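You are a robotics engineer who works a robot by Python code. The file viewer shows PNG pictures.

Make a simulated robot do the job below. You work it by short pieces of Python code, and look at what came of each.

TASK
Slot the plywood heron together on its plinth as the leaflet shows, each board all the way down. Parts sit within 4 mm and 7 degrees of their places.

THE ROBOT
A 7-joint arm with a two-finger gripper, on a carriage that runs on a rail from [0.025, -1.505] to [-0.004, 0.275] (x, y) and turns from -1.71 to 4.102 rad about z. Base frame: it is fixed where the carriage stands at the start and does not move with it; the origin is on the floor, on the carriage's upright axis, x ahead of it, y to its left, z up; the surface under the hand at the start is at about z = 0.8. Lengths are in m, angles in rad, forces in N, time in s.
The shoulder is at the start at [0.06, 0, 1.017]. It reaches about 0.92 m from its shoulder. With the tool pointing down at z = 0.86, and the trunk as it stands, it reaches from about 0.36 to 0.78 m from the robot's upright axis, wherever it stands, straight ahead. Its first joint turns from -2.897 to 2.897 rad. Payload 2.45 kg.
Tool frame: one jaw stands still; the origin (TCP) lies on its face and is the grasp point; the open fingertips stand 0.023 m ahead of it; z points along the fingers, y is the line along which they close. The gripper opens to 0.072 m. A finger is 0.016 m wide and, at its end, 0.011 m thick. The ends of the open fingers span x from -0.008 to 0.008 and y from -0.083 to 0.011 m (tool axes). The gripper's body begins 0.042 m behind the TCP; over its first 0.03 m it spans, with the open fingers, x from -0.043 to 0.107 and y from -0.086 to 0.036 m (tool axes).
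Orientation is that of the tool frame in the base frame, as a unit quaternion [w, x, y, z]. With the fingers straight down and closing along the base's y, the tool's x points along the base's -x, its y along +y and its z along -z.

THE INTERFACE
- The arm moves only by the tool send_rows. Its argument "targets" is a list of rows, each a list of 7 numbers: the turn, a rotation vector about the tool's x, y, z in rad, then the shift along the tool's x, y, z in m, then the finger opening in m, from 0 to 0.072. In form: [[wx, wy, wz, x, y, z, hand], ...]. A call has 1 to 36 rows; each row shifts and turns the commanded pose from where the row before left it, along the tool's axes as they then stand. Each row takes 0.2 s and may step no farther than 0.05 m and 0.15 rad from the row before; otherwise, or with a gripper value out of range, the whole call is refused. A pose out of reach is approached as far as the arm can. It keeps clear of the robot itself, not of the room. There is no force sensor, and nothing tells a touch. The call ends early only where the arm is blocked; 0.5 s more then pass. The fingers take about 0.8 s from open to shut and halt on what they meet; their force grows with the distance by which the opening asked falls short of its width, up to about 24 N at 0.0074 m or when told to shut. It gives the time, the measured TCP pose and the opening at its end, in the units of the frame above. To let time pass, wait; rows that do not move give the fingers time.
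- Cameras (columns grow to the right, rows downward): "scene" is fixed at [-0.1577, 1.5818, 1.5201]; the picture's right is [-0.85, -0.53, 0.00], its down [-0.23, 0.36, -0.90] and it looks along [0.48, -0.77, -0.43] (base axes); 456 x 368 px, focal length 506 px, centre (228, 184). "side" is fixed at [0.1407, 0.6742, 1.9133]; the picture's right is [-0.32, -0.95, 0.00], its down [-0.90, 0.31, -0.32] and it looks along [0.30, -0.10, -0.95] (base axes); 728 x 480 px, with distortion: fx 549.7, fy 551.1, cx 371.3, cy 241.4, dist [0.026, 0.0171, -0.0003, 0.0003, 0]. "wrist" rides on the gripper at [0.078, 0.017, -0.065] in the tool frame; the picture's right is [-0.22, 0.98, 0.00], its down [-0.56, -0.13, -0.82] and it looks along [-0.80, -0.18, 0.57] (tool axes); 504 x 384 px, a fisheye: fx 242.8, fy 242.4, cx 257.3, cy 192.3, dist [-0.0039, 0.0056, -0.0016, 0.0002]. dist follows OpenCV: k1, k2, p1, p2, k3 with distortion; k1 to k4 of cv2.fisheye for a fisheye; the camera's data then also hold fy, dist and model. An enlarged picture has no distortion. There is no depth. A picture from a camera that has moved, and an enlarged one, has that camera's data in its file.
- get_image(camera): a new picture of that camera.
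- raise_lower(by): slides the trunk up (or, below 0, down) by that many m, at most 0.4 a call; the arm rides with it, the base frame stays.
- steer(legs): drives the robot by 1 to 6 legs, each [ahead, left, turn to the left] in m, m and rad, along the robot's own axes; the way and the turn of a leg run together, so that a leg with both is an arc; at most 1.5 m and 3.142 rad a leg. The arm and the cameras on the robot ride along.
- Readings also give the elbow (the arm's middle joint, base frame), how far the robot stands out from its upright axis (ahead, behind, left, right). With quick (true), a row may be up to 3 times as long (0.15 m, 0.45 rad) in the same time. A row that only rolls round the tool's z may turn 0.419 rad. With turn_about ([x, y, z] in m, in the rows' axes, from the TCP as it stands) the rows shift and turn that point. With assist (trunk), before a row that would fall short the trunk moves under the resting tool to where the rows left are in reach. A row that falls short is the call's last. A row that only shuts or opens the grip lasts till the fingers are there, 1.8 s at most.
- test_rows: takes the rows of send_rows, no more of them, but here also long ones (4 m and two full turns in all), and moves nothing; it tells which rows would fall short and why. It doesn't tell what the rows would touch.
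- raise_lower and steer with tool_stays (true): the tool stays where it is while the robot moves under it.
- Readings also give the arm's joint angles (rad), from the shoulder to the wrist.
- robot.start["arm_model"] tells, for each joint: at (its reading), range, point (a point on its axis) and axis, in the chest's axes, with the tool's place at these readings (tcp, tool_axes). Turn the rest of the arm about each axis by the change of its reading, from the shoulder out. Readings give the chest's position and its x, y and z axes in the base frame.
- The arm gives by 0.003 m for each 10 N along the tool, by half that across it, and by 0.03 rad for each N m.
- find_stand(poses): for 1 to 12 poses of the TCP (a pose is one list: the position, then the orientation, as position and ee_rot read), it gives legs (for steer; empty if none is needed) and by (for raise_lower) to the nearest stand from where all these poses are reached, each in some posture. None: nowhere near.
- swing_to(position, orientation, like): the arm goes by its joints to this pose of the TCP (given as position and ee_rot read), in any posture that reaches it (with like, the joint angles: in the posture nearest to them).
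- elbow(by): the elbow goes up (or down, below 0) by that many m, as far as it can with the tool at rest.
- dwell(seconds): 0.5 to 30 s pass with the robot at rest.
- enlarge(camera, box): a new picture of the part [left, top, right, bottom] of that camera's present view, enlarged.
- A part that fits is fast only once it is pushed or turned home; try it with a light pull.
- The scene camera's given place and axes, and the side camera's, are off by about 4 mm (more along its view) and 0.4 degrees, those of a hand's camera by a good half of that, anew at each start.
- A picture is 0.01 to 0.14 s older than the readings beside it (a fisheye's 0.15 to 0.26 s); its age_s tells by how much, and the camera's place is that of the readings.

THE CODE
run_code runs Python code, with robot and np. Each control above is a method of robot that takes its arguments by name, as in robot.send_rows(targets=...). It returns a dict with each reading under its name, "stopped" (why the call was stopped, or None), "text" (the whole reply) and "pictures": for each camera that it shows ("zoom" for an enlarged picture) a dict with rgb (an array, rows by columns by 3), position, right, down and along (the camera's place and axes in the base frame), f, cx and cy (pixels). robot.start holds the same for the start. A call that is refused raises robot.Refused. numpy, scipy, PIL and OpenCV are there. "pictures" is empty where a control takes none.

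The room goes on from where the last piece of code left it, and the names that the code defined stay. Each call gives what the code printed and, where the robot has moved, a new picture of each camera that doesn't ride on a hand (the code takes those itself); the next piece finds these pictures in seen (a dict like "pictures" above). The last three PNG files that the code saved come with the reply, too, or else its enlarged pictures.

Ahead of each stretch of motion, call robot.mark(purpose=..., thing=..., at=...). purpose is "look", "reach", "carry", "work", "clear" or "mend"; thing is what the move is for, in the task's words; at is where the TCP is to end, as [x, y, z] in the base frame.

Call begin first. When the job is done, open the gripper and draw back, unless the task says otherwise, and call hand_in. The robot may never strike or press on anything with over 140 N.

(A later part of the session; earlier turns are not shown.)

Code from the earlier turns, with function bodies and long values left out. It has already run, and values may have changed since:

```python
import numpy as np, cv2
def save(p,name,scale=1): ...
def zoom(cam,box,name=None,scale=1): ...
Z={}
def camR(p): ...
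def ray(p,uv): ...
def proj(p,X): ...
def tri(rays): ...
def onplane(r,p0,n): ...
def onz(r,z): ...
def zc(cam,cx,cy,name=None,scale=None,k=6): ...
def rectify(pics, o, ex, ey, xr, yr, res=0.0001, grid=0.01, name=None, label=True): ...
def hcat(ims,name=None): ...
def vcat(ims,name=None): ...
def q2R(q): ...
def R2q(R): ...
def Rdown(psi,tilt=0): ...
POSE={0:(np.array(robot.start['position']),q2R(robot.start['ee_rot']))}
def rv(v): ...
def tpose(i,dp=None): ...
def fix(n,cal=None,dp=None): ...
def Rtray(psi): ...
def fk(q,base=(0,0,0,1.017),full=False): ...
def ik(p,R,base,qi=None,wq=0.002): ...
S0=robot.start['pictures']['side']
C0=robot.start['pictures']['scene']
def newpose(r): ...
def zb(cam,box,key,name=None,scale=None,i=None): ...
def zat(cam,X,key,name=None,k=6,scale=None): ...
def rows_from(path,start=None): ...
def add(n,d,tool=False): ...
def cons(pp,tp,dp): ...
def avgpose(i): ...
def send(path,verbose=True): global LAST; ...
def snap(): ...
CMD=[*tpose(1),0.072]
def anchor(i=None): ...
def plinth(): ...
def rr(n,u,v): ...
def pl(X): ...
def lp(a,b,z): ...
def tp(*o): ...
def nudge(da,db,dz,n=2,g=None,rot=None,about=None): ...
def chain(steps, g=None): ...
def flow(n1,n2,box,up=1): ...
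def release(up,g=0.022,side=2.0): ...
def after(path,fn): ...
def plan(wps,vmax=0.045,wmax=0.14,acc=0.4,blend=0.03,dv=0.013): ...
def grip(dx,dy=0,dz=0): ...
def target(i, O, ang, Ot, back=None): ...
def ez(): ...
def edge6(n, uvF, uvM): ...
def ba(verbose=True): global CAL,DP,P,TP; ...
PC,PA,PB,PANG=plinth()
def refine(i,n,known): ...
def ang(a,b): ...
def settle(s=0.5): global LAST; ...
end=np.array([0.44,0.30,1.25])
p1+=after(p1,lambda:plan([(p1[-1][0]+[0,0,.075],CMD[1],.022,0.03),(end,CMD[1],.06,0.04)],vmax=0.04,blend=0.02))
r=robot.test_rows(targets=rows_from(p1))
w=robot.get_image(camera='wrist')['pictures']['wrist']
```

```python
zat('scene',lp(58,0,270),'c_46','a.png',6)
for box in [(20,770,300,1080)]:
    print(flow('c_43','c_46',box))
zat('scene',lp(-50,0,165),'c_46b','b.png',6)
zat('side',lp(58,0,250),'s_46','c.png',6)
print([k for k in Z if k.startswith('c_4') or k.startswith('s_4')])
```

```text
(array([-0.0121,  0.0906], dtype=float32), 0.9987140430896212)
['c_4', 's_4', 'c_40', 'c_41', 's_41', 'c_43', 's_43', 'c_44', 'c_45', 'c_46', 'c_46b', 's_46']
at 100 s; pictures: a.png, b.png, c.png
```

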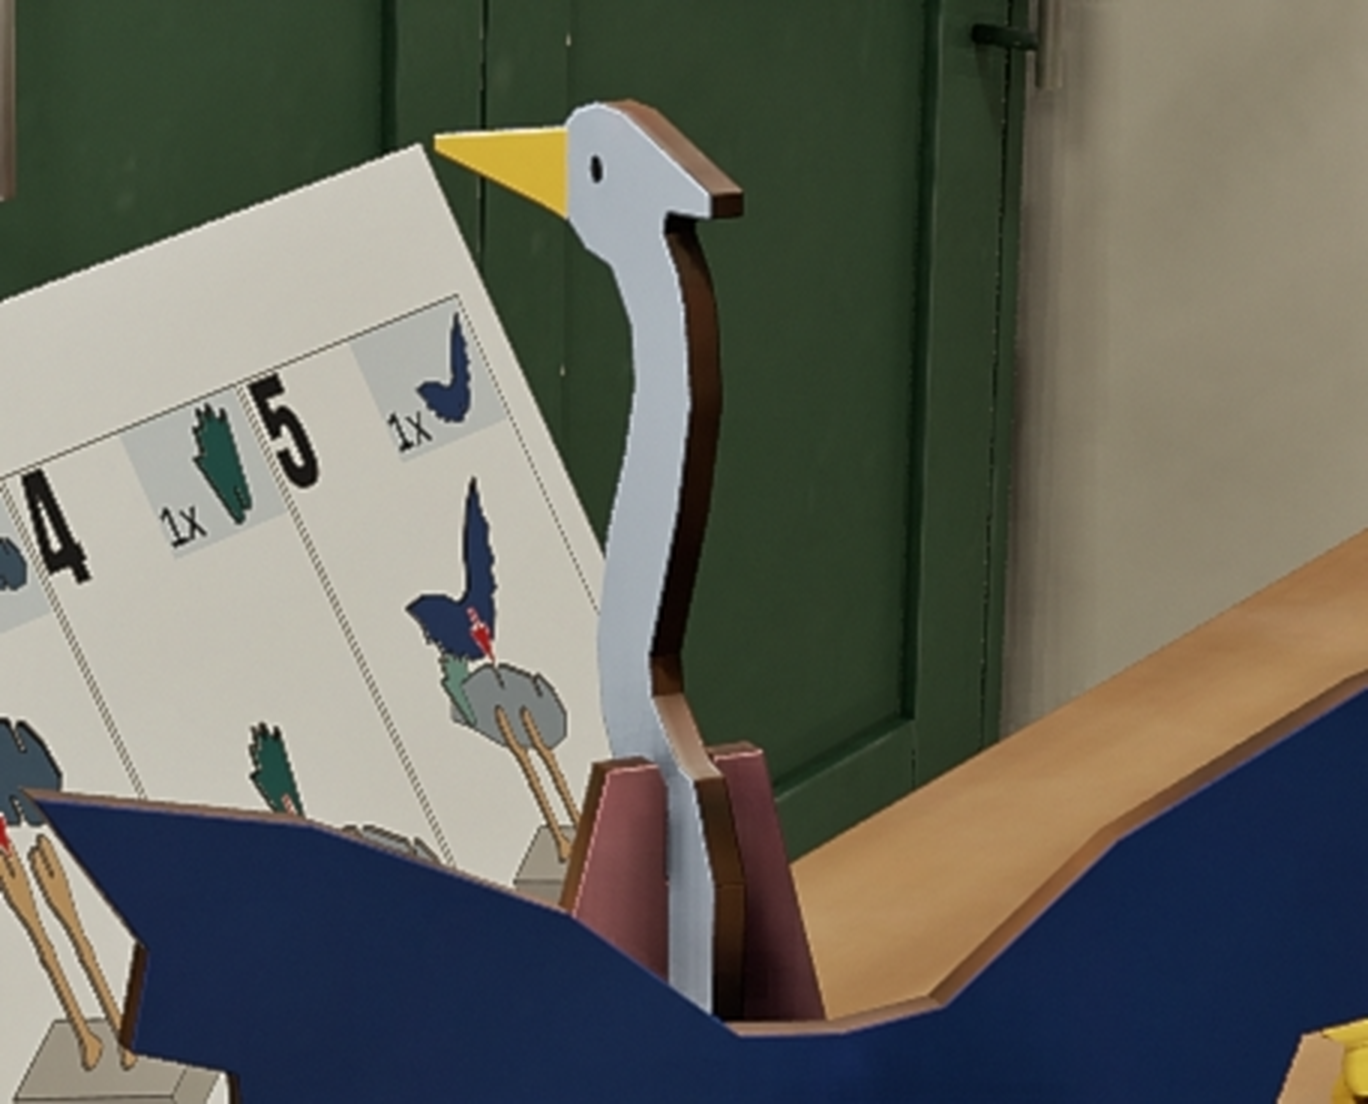

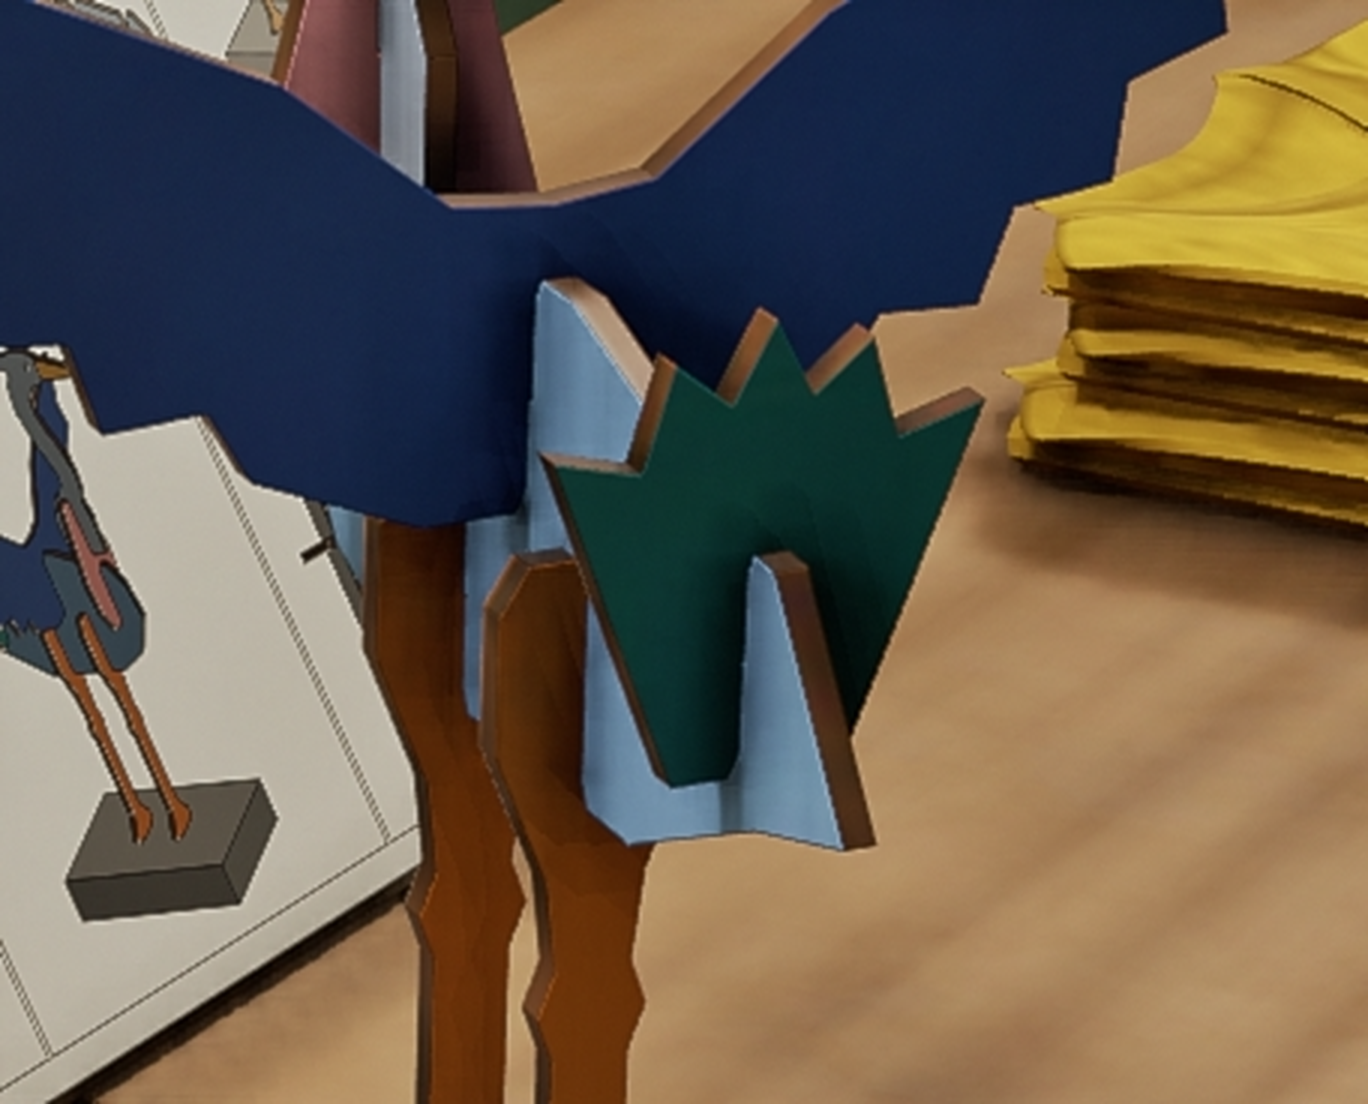

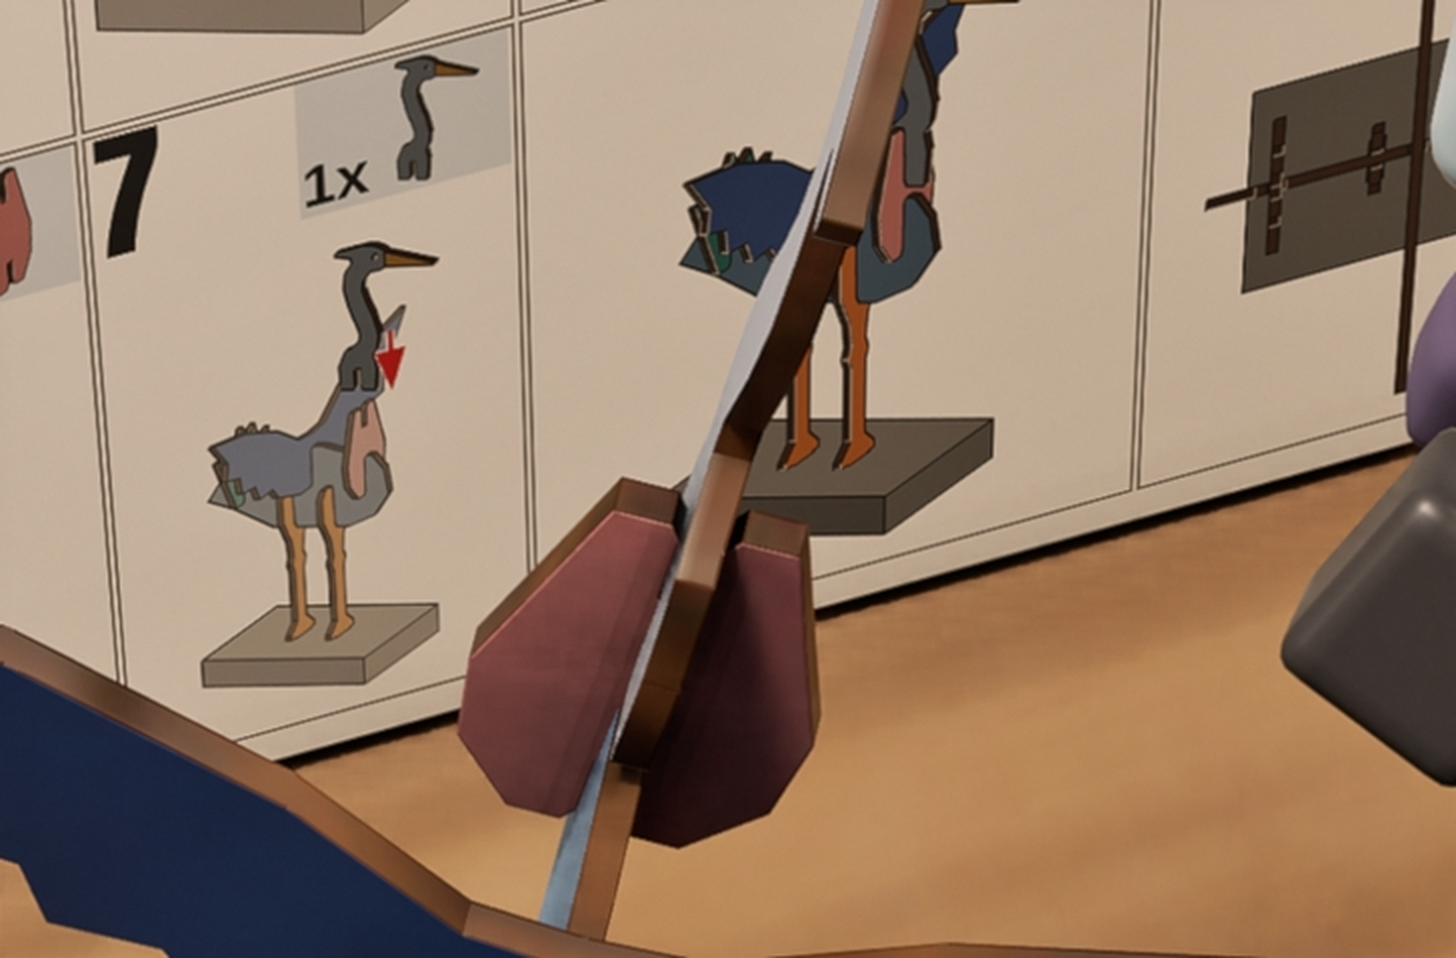

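```python
def show(n,*a):
    r=tp(*a); X=r[0] if isinstance(r,tuple) else r
    print(n,pl(X).round(1))
show('neck shoulder (46.5,3,232.8)',('c_46',695,780),('s_46',676,580))
show('neck rear corner',('c_46',714,884),('s_46',645,688))
show('breast top +b (55.5,14,234.5)',('c_46',608,772),('s_46',614,513))
show('breast top -b (55.5,-14,234.5)',('c_46',763,752),('s_46',798,558))
show('crest',('c_46',711,196),('s_46',822,221))
show('body tail tip (-111.4,3.6,140.2)',('c_46b',843,850),('s_fin',640,776))
show('tail tip +b',('c_46b',548,465),('s_fin',597,630))
show('tail tip -b',('c_46b',984,399),('s_fin',777,677))
show('wing tip +b',('c_46',33,800),('s_fin',410,319))
show('wing tip -b',('c_fin',985,312),('s_fin',1121,503))
zat('scene',lp(-10,0,30),'c_46c','a.png',6)
```

```text
neck shoulder (46.5,3,232.8) [ 48.8   2.5 234.6]
neck rear corner [ 39.4   2.6 219.6]
breast top +b (55.5,14,234.5) [ 57.2  13.9 234.8]
breast top -b (55.5,-14,234.5) [ 57.1 -13.7 234.8]
crest [ 49.3   1.9 330.6]
body tail tip (-111.4,3.6,140.2) [-111.5    2.7  140. ]
tail tip +b [-76.7  36.9 195.3]
tail tip -b [-77.  -36.9 195.6]
wing tip +b [ -1.2 137.9 263.2]
wing tip -b [  -1.3 -137.8  262.5]
at 100 s; pictures: a.png
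```

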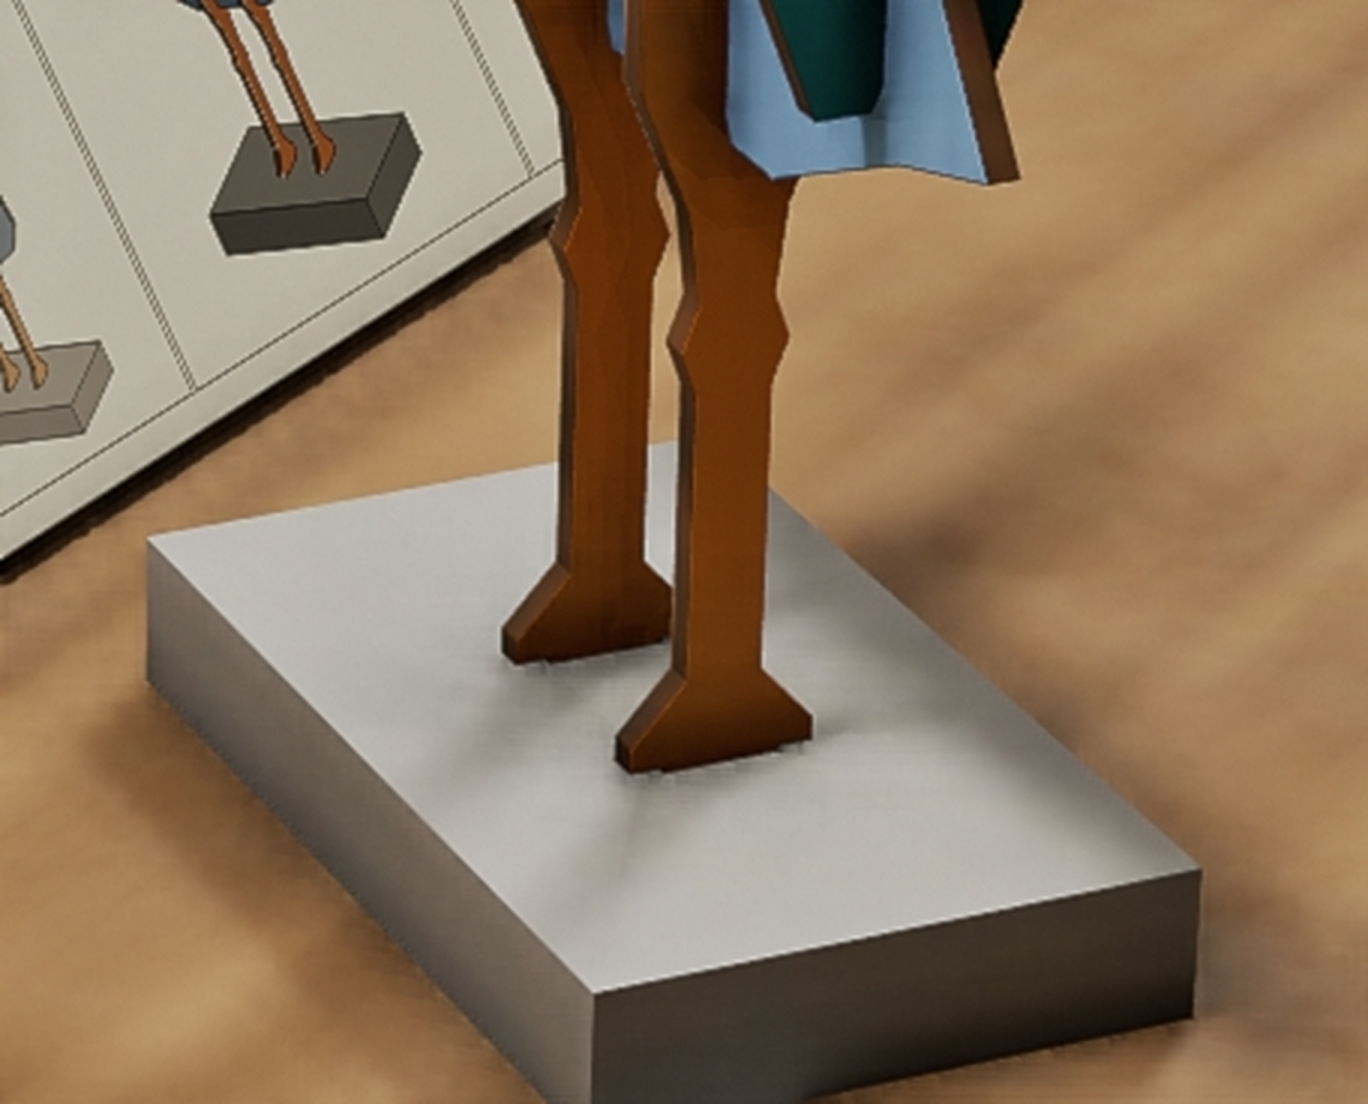

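```python
for k in ('c_43','c_44','c_45'):
    print(k,Z[k]['cx'],Z[k]['cy'],Z['c_46']['cx'],Z['c_46']['cy'])
    for n,box in (('neck',(590,500,730,740)),('shoulder',(650,680,745,900)),('breast+b',(560,750,640,900)),('breast-b',(745,735,830,900)),('wing',(20,770,300,1080))):
        try: d,cc=flow(k,'c_46',box); print('  ',n,(d/Z['c_46']['f']*1.5*1000).round(2),'mm',round(cc,3))
        except Exception as e: print('  ',n,'fail')
from PIL import Image
im=np.hstack([Z[k]['rgb'][100:368,160:300] for k in ('c_43','c_45','c_46')]).astype(np.uint8)
Image.fromarray(im).resize((im.shape[1]*3,im.shape[0]*3),Image.BICUBIC).save('a.png')
```

```text
c_43 78.0 655.0 78.0 655.0
   neck [-0.06 -0.9 ] mm 0.47
   shoulder [ 1.89 -0.12] mm 0.54
   breast+b [-0.46 -0.82] mm 0.968
   breast-b [-0.08  0.17] mm 0.946
   wing [-0.01  0.04] mm 0.999
c_44 78.0 655.0 78.0 655.0
   neck [-2.41 10.51] mm 0.572
   shoulder [ 0.73 13.67] mm 0.69
   breast+b [-0.44 -0.68] mm 0.971
   breast-b [0.01 0.32] mm 0.878
   wing [-0.01  0.04] mm 0.999
c_45 78.0 655.0 78.0 655.0
   neck [-1.2  -2.35] mm 0.953
   shoulder [-0.62 -1.79] mm 0.965
   breast+b [-0.52 -1.21] mm 0.98
   breast-b [-0.02  0.05] mm 0.965
   wing [0.39 1.05] mm 0.987
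at 100 s; pictures: a.png
```

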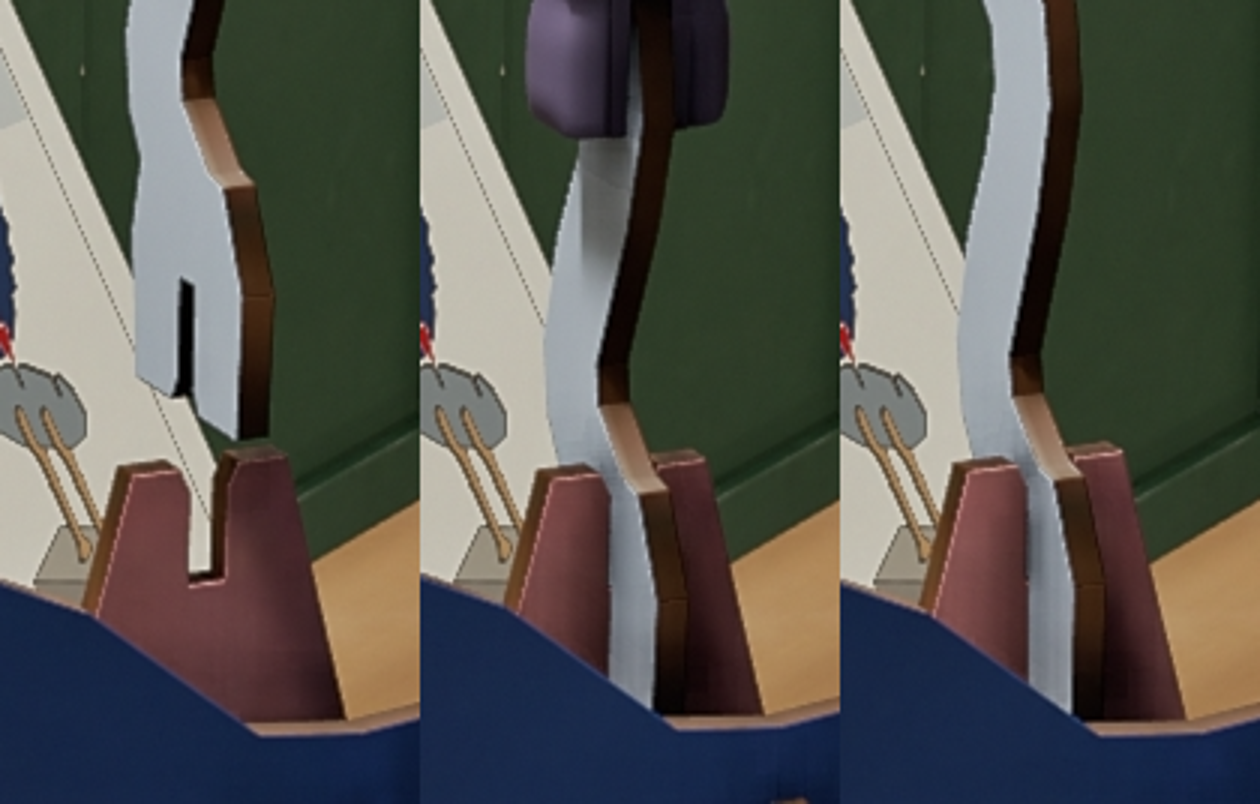

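```python
save(Z['c_45'],'a.png',3); save(Z['c_43'],'b.png',3)
zat('side',lp(90,0,310),'s_46h','c.png',6)
print([k for k in Z][-30:])
for i in (43,44,45): print(i,pl(POSE[i][0]))
```

```text
['c_33', 'w_33', 'c_34', 'c_35', 'w_35', 's_35', 'c_37', 'w_37', 's_37', 'c_38', 'c_39', 'w_39', 'c_40', 'w_40', 'c_41', 'w_41', 's_41', 'c_43', 'w_43', 's_43', 'c_44', 'c_45', 'w_45', 'c_fin', 's_fin', 'c_46', 'c_46b', 's_46', 'c_46c', 's_46h']
43 [ 60.5609   3.092  365.5853]
44 [ 59.8183   4.4633 346.4181]
45 [ 58.8592   2.5232 314.8411]
at 100 s; pictures: a.png, b.png, c.png
```

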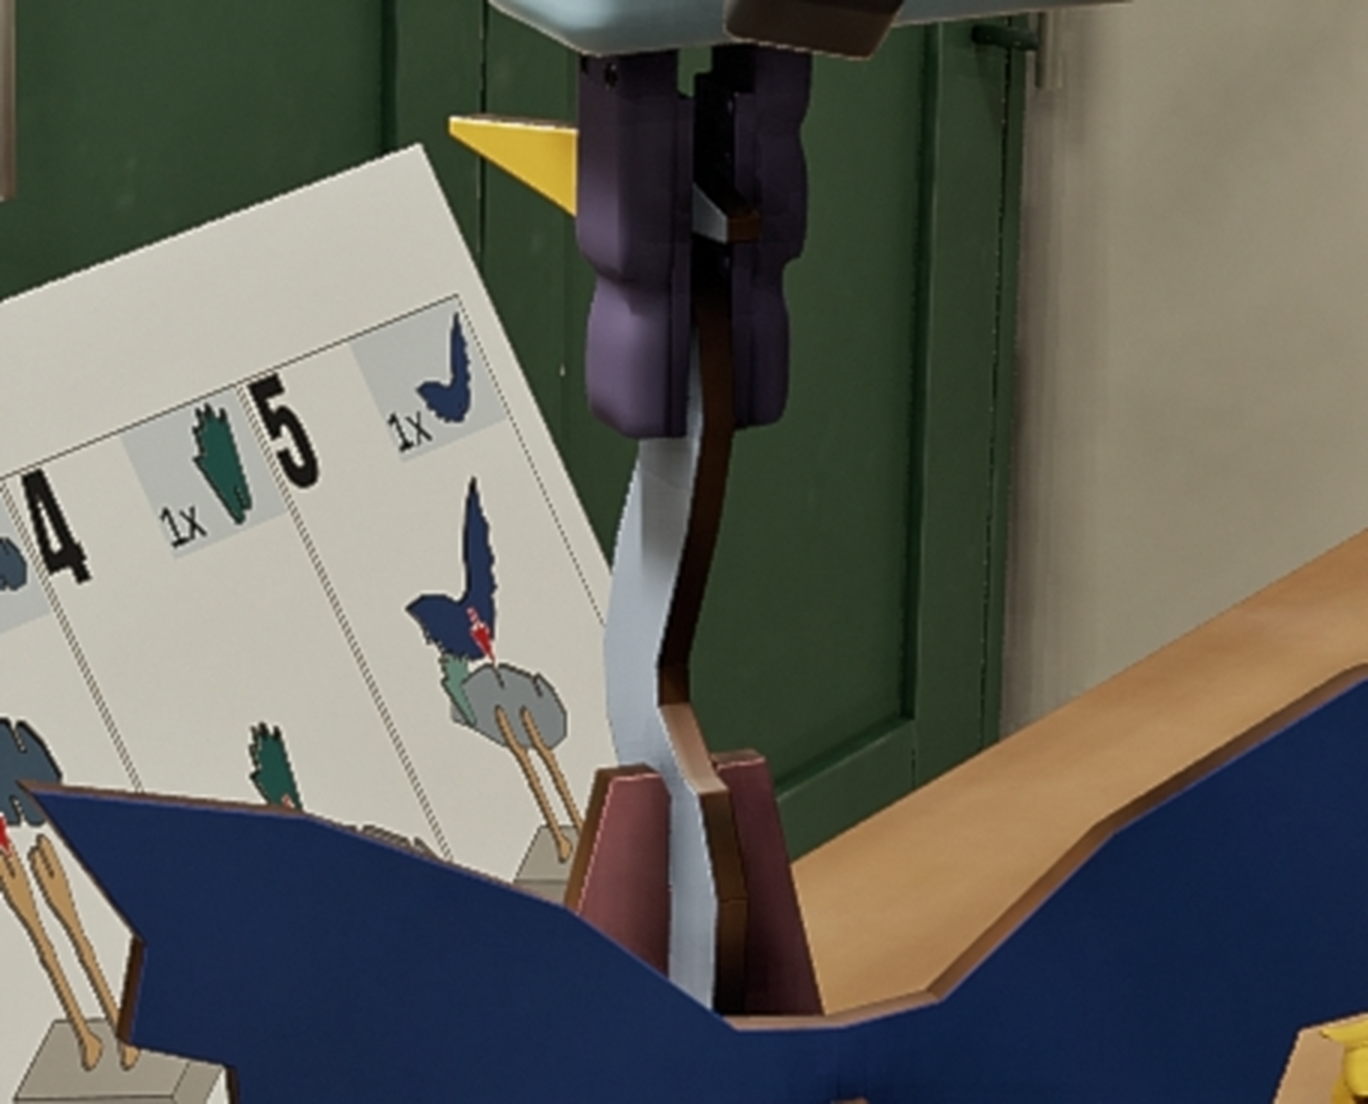

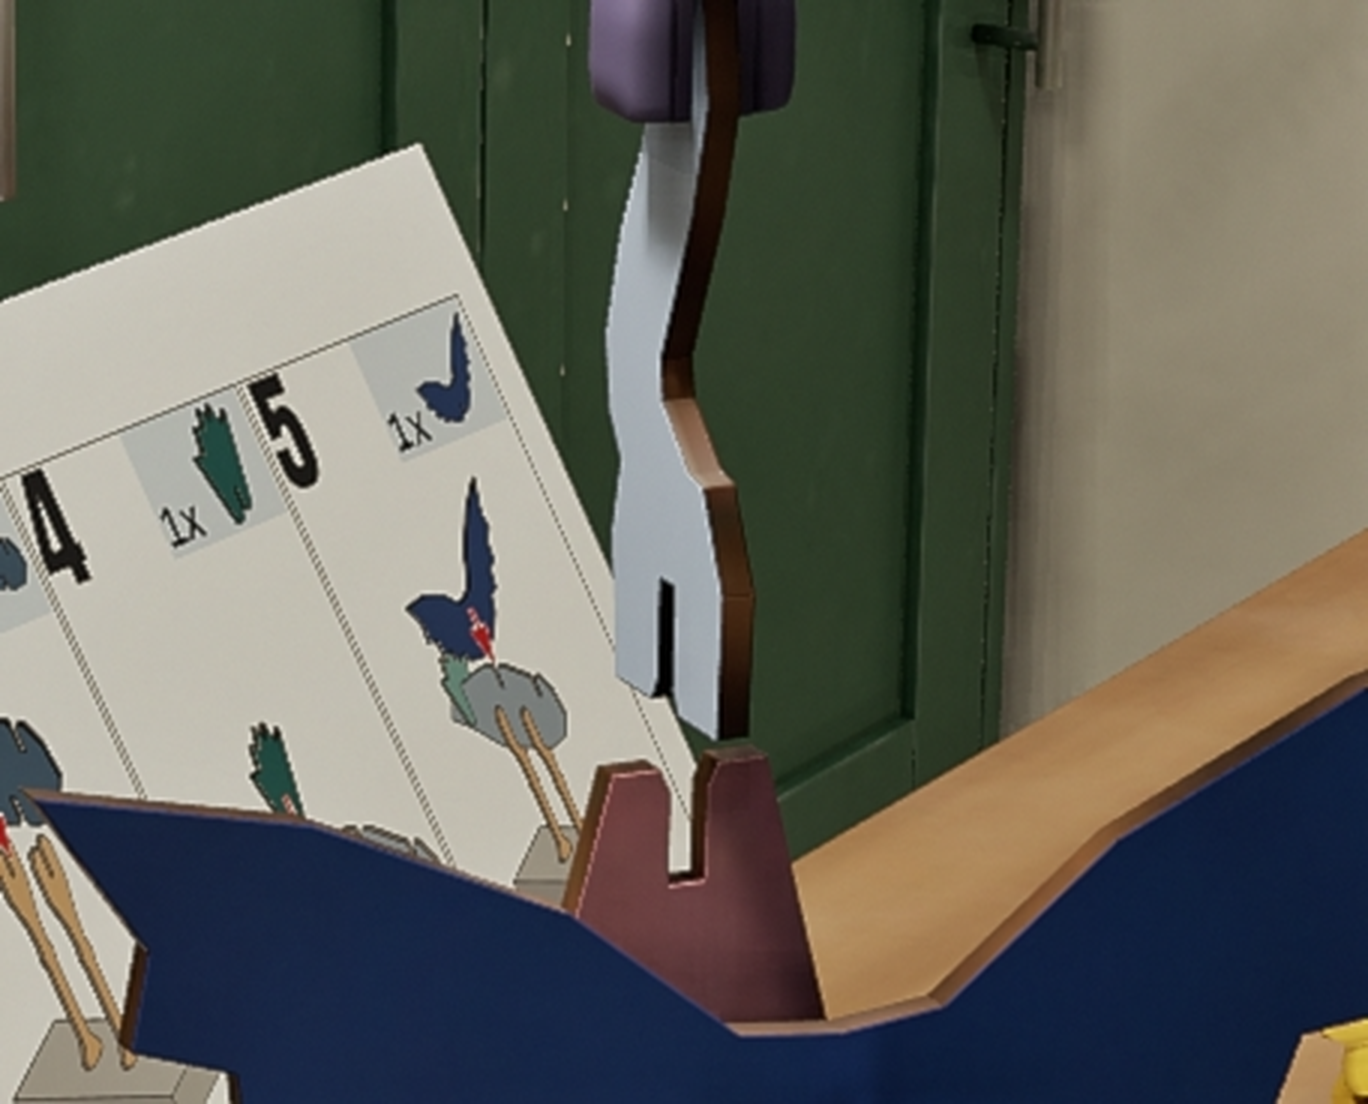

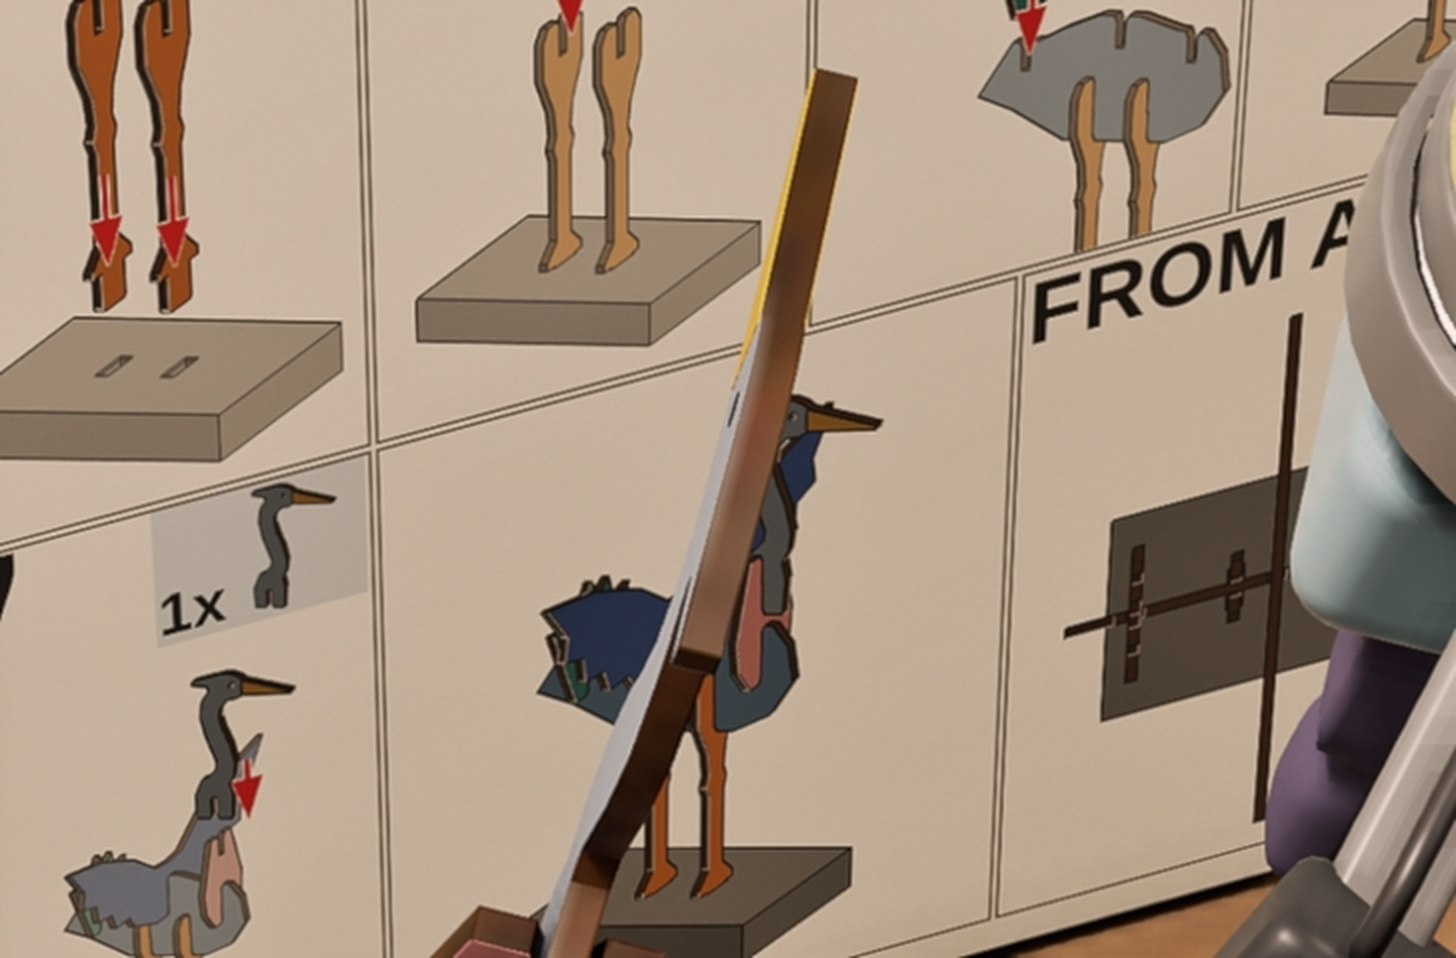

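```python
PB3=np.array([PB[0],PB[1],0]) if len(PB)==2 else np.array(PB)
def onb(k,u,v,b=2.7): return pl(onplane(rr(k,u,v),lp(0,b,0),PB3))
pts={'beak':((450,119),(435,136)),'crest top':((728,216),(712,196)),'crest bot':((728,241),(712,219)),'infl':((660,664),(651,654)),'infl2':((661,707),(652,697)),'shoulder':((700,792),(695,780)),'rear':((718,900),(715,885))}
A=[];B=[]
for n,(p,q) in pts.items():
    a=onb('c_45',*p);b=onb('c_46',*q);A.append(a[[0,2]]);B.append(b[[0,2]]);print(n,a.round(1),b.round(1),(b-a).round(1))
A=np.array(A);B=np.array(B);a0=A.mean(0);b0=B.mean(0)
H=(A-a0).T@(B-b0); th=np.arctan2(H[0,1]-H[1,0],H[0,0]+H[1,1]); Rm=np.array([[np.cos(th),-np.sin(th)],[np.sin(th),np.cos(th)]])
print('rot deg',np.degrees(th))
for p in ([58.5,214],[58.5,235],[62,265],[65,280],[59,315]): print(p,(Rm@(np.array(p)-a0)+b0-p).round(1))
show('beak',('c_46',435,136),('s_46h',817,68))
show('crest',('c_46',712,196),('s_46h',679,648))
```

```text
beak [148.6   2.7 320.2] [154.6   2.7 315.9] [ 6.   0.  -4.3]
crest top [ 41.8   2.7 329.3] [ 47.7   2.7 331.1] [ 5.9 -0.   1.8]
crest bot [ 41.5   2.7 325.4] [ 47.5   2.7 327.4] [ 6.  -0.   2.1]
infl [ 62.6   2.7 250.2] [ 66.1   2.7 250.9] [ 3.5 -0.   0.7]
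infl2 [ 61.8   2.7 243.1] [ 65.3   2.7 243.8] [ 3.5 -0.   0.7]
shoulder [ 46.5   2.7 233.3] [ 48.5   2.7 234.7] [2.  0.  1.4]
rear [ 38.8   2.7 217.3] [ 40.1   2.7 219.4] [ 1.3 -0.   2.2]
rot deg -2.6914116862505053
[58.5, 214] [1.2 0.9]
[58.5, 235] [2.2 0.9]
[62, 265] [3.6 0.7]
[65, 280] [4.3 0.6]
[59, 315] [5.9 0.8]
beak [154.8   2.3 315.7]
crest [ 49.3   1.9 330.6]
at 100 s; pictures: none, as the robot has not moved
```

```python
zat('side',lp(-40,0,80),'s_46l','a.png',6)
zat('scene',lp(-20,0,80),'c_46l','b.png',5)
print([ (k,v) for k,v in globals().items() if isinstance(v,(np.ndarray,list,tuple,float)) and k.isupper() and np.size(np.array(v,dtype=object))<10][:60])
```

```text
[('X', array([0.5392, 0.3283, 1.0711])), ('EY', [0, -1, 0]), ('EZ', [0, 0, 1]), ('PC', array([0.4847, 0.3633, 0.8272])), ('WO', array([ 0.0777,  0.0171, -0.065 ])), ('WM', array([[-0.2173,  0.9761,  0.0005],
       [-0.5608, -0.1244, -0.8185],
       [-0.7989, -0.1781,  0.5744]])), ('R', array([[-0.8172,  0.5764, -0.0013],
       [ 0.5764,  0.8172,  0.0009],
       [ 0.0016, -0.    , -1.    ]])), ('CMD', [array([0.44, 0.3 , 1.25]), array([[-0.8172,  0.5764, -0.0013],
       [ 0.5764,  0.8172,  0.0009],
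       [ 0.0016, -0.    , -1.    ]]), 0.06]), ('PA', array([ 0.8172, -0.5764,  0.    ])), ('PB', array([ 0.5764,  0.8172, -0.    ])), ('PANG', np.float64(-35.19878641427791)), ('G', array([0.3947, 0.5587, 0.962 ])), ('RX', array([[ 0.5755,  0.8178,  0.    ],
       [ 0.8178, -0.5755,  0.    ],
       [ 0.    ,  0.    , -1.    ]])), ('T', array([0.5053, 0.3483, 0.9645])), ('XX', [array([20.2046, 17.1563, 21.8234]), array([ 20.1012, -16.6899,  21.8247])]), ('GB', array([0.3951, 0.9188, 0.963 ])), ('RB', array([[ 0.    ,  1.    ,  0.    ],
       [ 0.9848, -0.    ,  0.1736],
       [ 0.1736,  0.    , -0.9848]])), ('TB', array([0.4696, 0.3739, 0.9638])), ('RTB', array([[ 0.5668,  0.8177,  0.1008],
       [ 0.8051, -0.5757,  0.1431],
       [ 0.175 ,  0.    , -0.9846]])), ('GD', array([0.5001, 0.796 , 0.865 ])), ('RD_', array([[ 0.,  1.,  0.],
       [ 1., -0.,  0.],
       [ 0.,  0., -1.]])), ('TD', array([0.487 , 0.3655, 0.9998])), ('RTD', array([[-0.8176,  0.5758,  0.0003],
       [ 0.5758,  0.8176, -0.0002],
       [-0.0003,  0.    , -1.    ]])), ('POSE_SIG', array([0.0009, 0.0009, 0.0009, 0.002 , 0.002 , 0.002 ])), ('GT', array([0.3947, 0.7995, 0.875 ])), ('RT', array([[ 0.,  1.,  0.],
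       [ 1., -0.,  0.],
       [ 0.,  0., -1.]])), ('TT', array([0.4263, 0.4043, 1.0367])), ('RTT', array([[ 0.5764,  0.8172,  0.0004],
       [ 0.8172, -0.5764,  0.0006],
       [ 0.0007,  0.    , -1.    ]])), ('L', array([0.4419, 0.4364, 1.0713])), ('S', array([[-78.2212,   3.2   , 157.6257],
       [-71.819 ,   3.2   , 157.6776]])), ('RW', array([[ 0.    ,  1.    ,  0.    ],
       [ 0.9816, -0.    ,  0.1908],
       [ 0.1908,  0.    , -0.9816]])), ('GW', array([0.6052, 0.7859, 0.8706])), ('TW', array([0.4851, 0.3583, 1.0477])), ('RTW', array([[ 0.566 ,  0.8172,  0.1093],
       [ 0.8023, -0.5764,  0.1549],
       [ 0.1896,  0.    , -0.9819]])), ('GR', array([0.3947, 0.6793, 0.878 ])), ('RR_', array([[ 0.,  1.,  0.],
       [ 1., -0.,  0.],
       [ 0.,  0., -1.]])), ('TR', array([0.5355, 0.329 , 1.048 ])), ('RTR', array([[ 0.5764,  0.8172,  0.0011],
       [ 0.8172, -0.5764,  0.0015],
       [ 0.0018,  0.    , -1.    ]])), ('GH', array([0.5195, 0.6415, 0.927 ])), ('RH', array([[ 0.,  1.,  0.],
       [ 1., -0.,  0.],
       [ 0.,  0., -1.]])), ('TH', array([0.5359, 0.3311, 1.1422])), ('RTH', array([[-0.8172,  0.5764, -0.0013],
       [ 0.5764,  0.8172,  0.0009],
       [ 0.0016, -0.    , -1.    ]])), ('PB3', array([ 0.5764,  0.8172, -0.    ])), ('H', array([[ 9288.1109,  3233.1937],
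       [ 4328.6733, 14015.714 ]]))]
at 100 s; pictures: a.png, b.png
```

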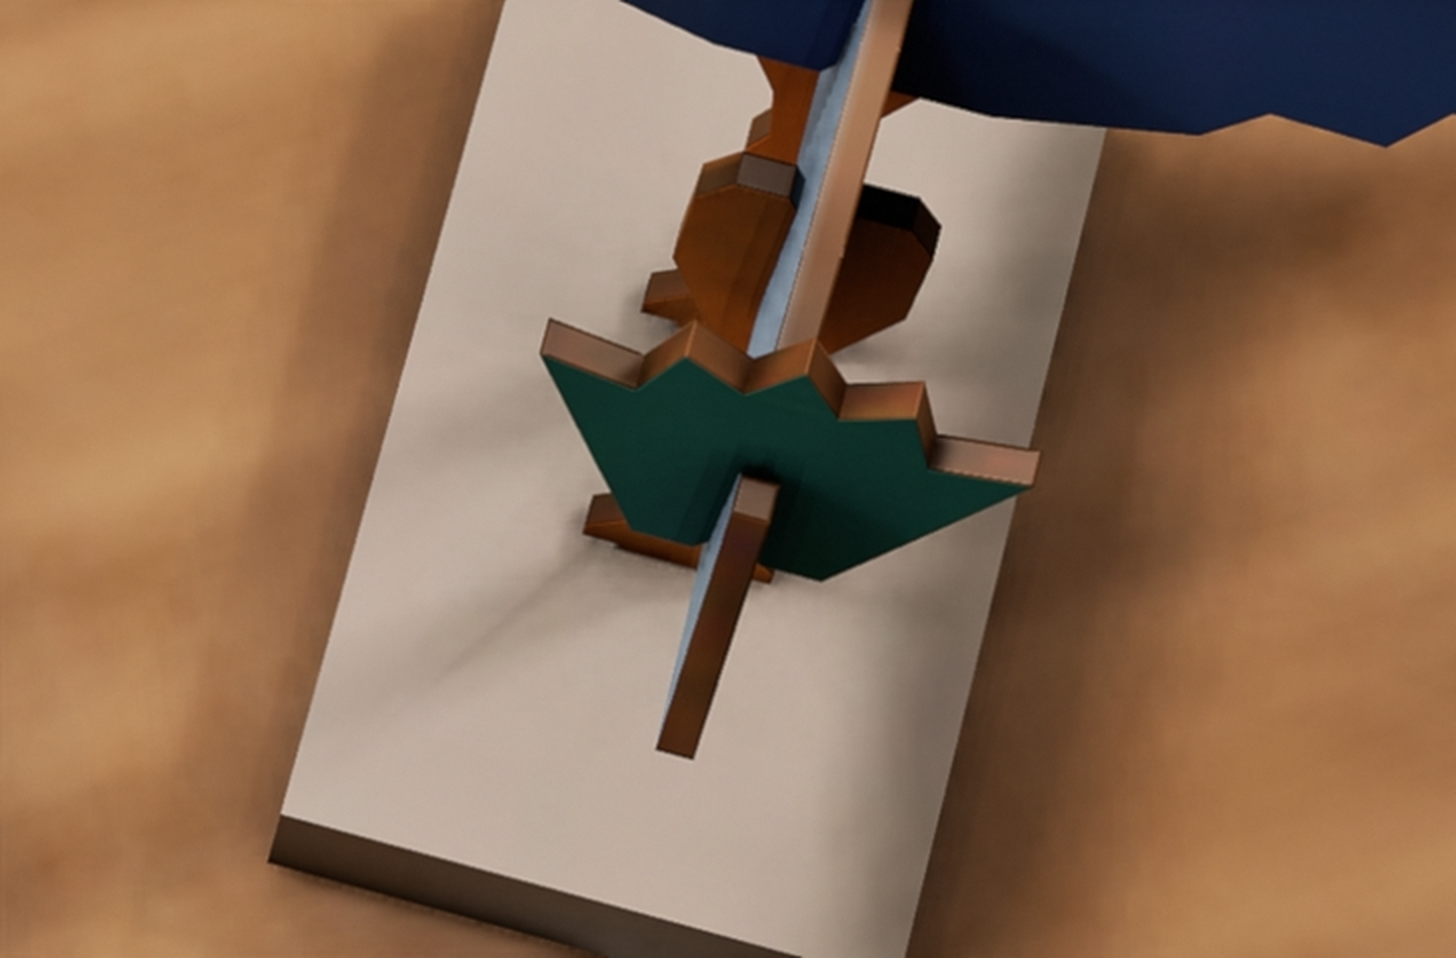

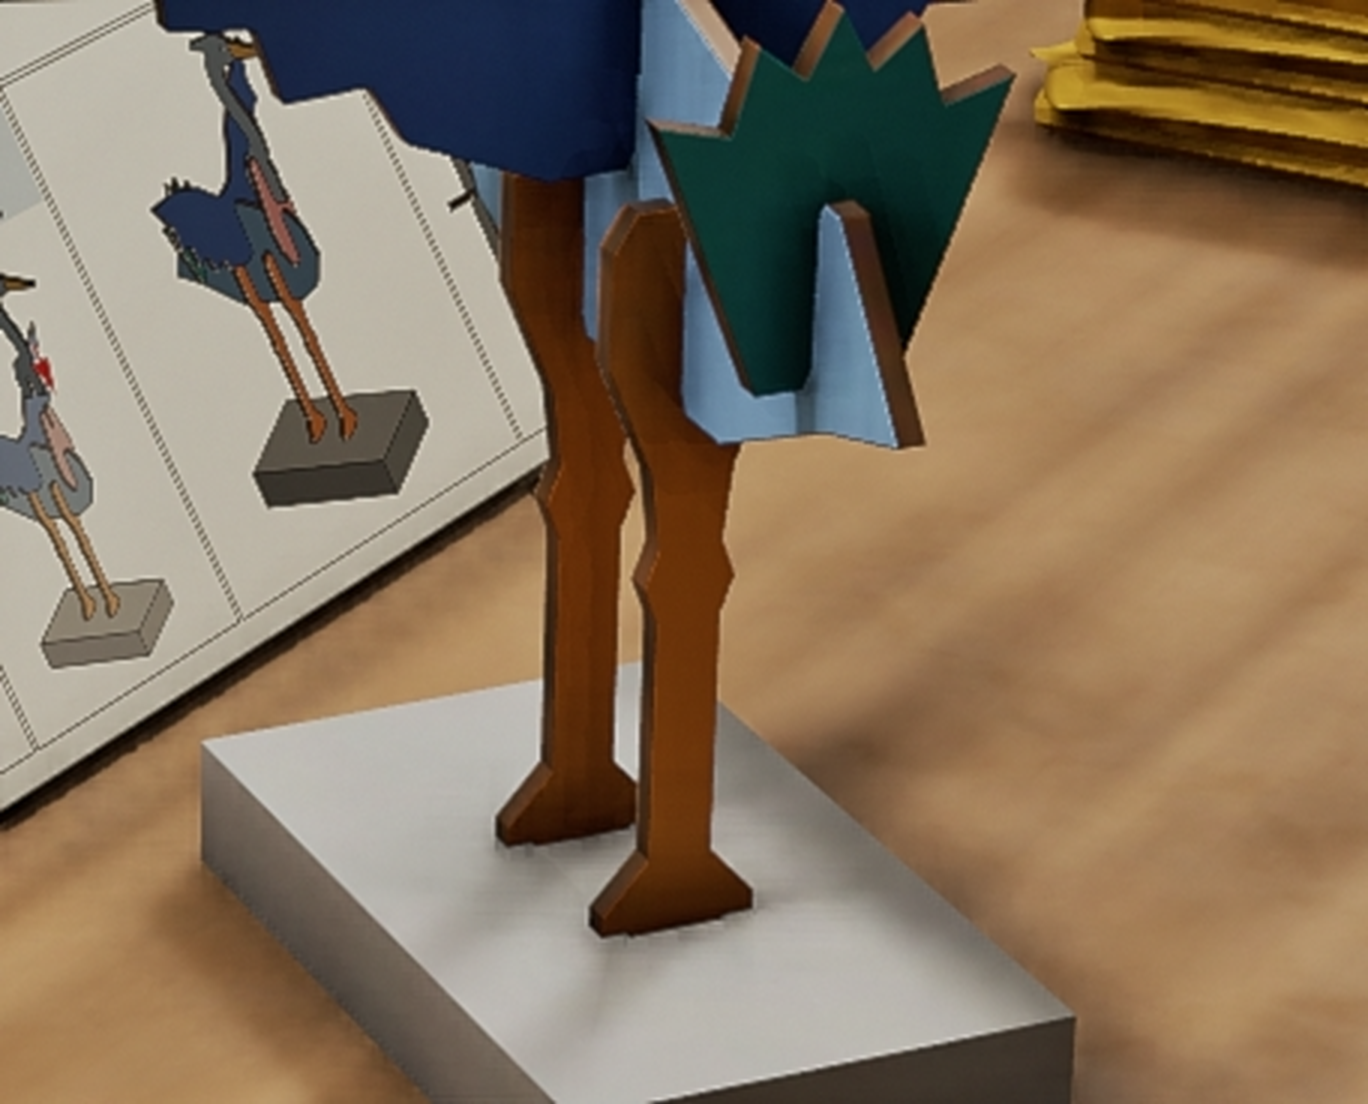

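```python
show('rear foot +b bottom',('c_46l',603,936),('s_46l',583,533))
show('front foot +b bottom',('c_46l',510,845),('s_46l',641,312))
show('rear leg top outer +b',('c_46l',638,213),('s_46l',737,184))
show('rear leg shoulder +b',('c_46l',615,257),('s_46l',696,196))
show('plinth rear +b top',('c_46c',595,993),('s_46l',281,815))
show('plinth rear -b top',('c_46c',1200,869),('s_fin',727,862))
show('plinth rear +b bottom',('c_fin',650,1089),('s_46l',268,861))
show('tail +b',('c_46l',654,131),('s_46l',541,353))
show('tail -b',('c_46l',1016,76),('s_46l',1033,487))
show('body tail tip',('c_46l',897,448),('s_46l',656,750))
```

```text
rear foot +b bottom [-25.1  17.    1. ]
front foot +b bottom [18.5 17.   1.2]
rear leg top outer +b [-24.5  13.7 156.1]
rear leg shoulder +b [-24.6  18.7 147.9]
plinth rear +b top [-90.3  54.9   0.1]
plinth rear -b top [-90.4 -54.6   0.1]
plinth rear +b bottom [-90.8  54.7 -25.3]
tail +b [-76.6  37.  195. ]
tail -b [-77.5 -37.  195.4]
body tail tip [-111.7    3.1  140.3]
at 100 s; pictures: none, as the robot has not moved
```

```python
s=robot.get_image(camera='side')['pictures']['side']['rgb'].astype(np.uint8); c=robot.get_image(camera='scene')['pictures']['scene']['rgb'].astype(np.uint8)
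im=np.vstack([S0['rgb'].astype(np.uint8),s]); Image.fromarray(im).save('a.png')
im=np.hstack([C0['rgb'].astype(np.uint8),c]); Image.fromarray(im).resize((im.shape[1]*3//2,im.shape[0]*3//2),Image.BICUBIC).save('b.png')
```

```text
at 100 s; pictures: a.png, b.png
```

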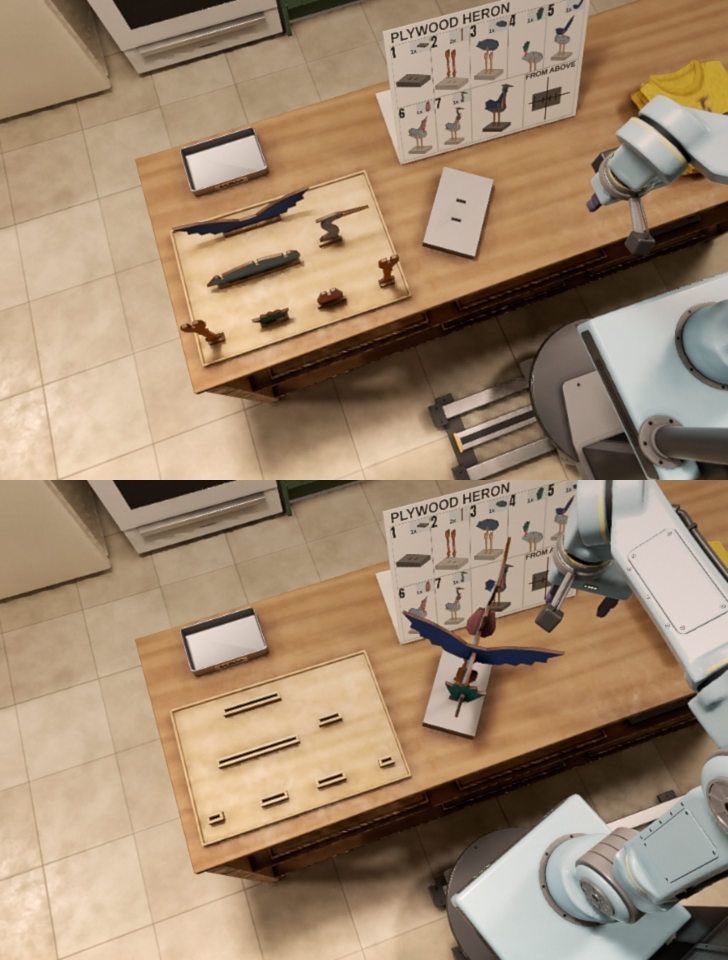

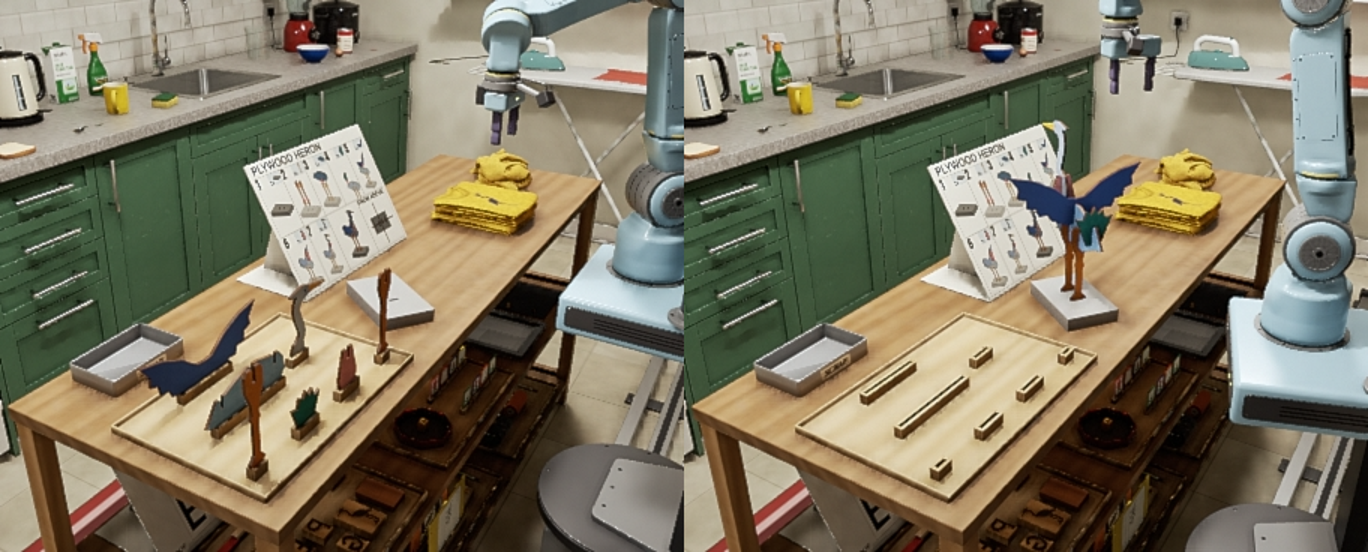

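Request:
hand_in()

```text
Handed in.
```

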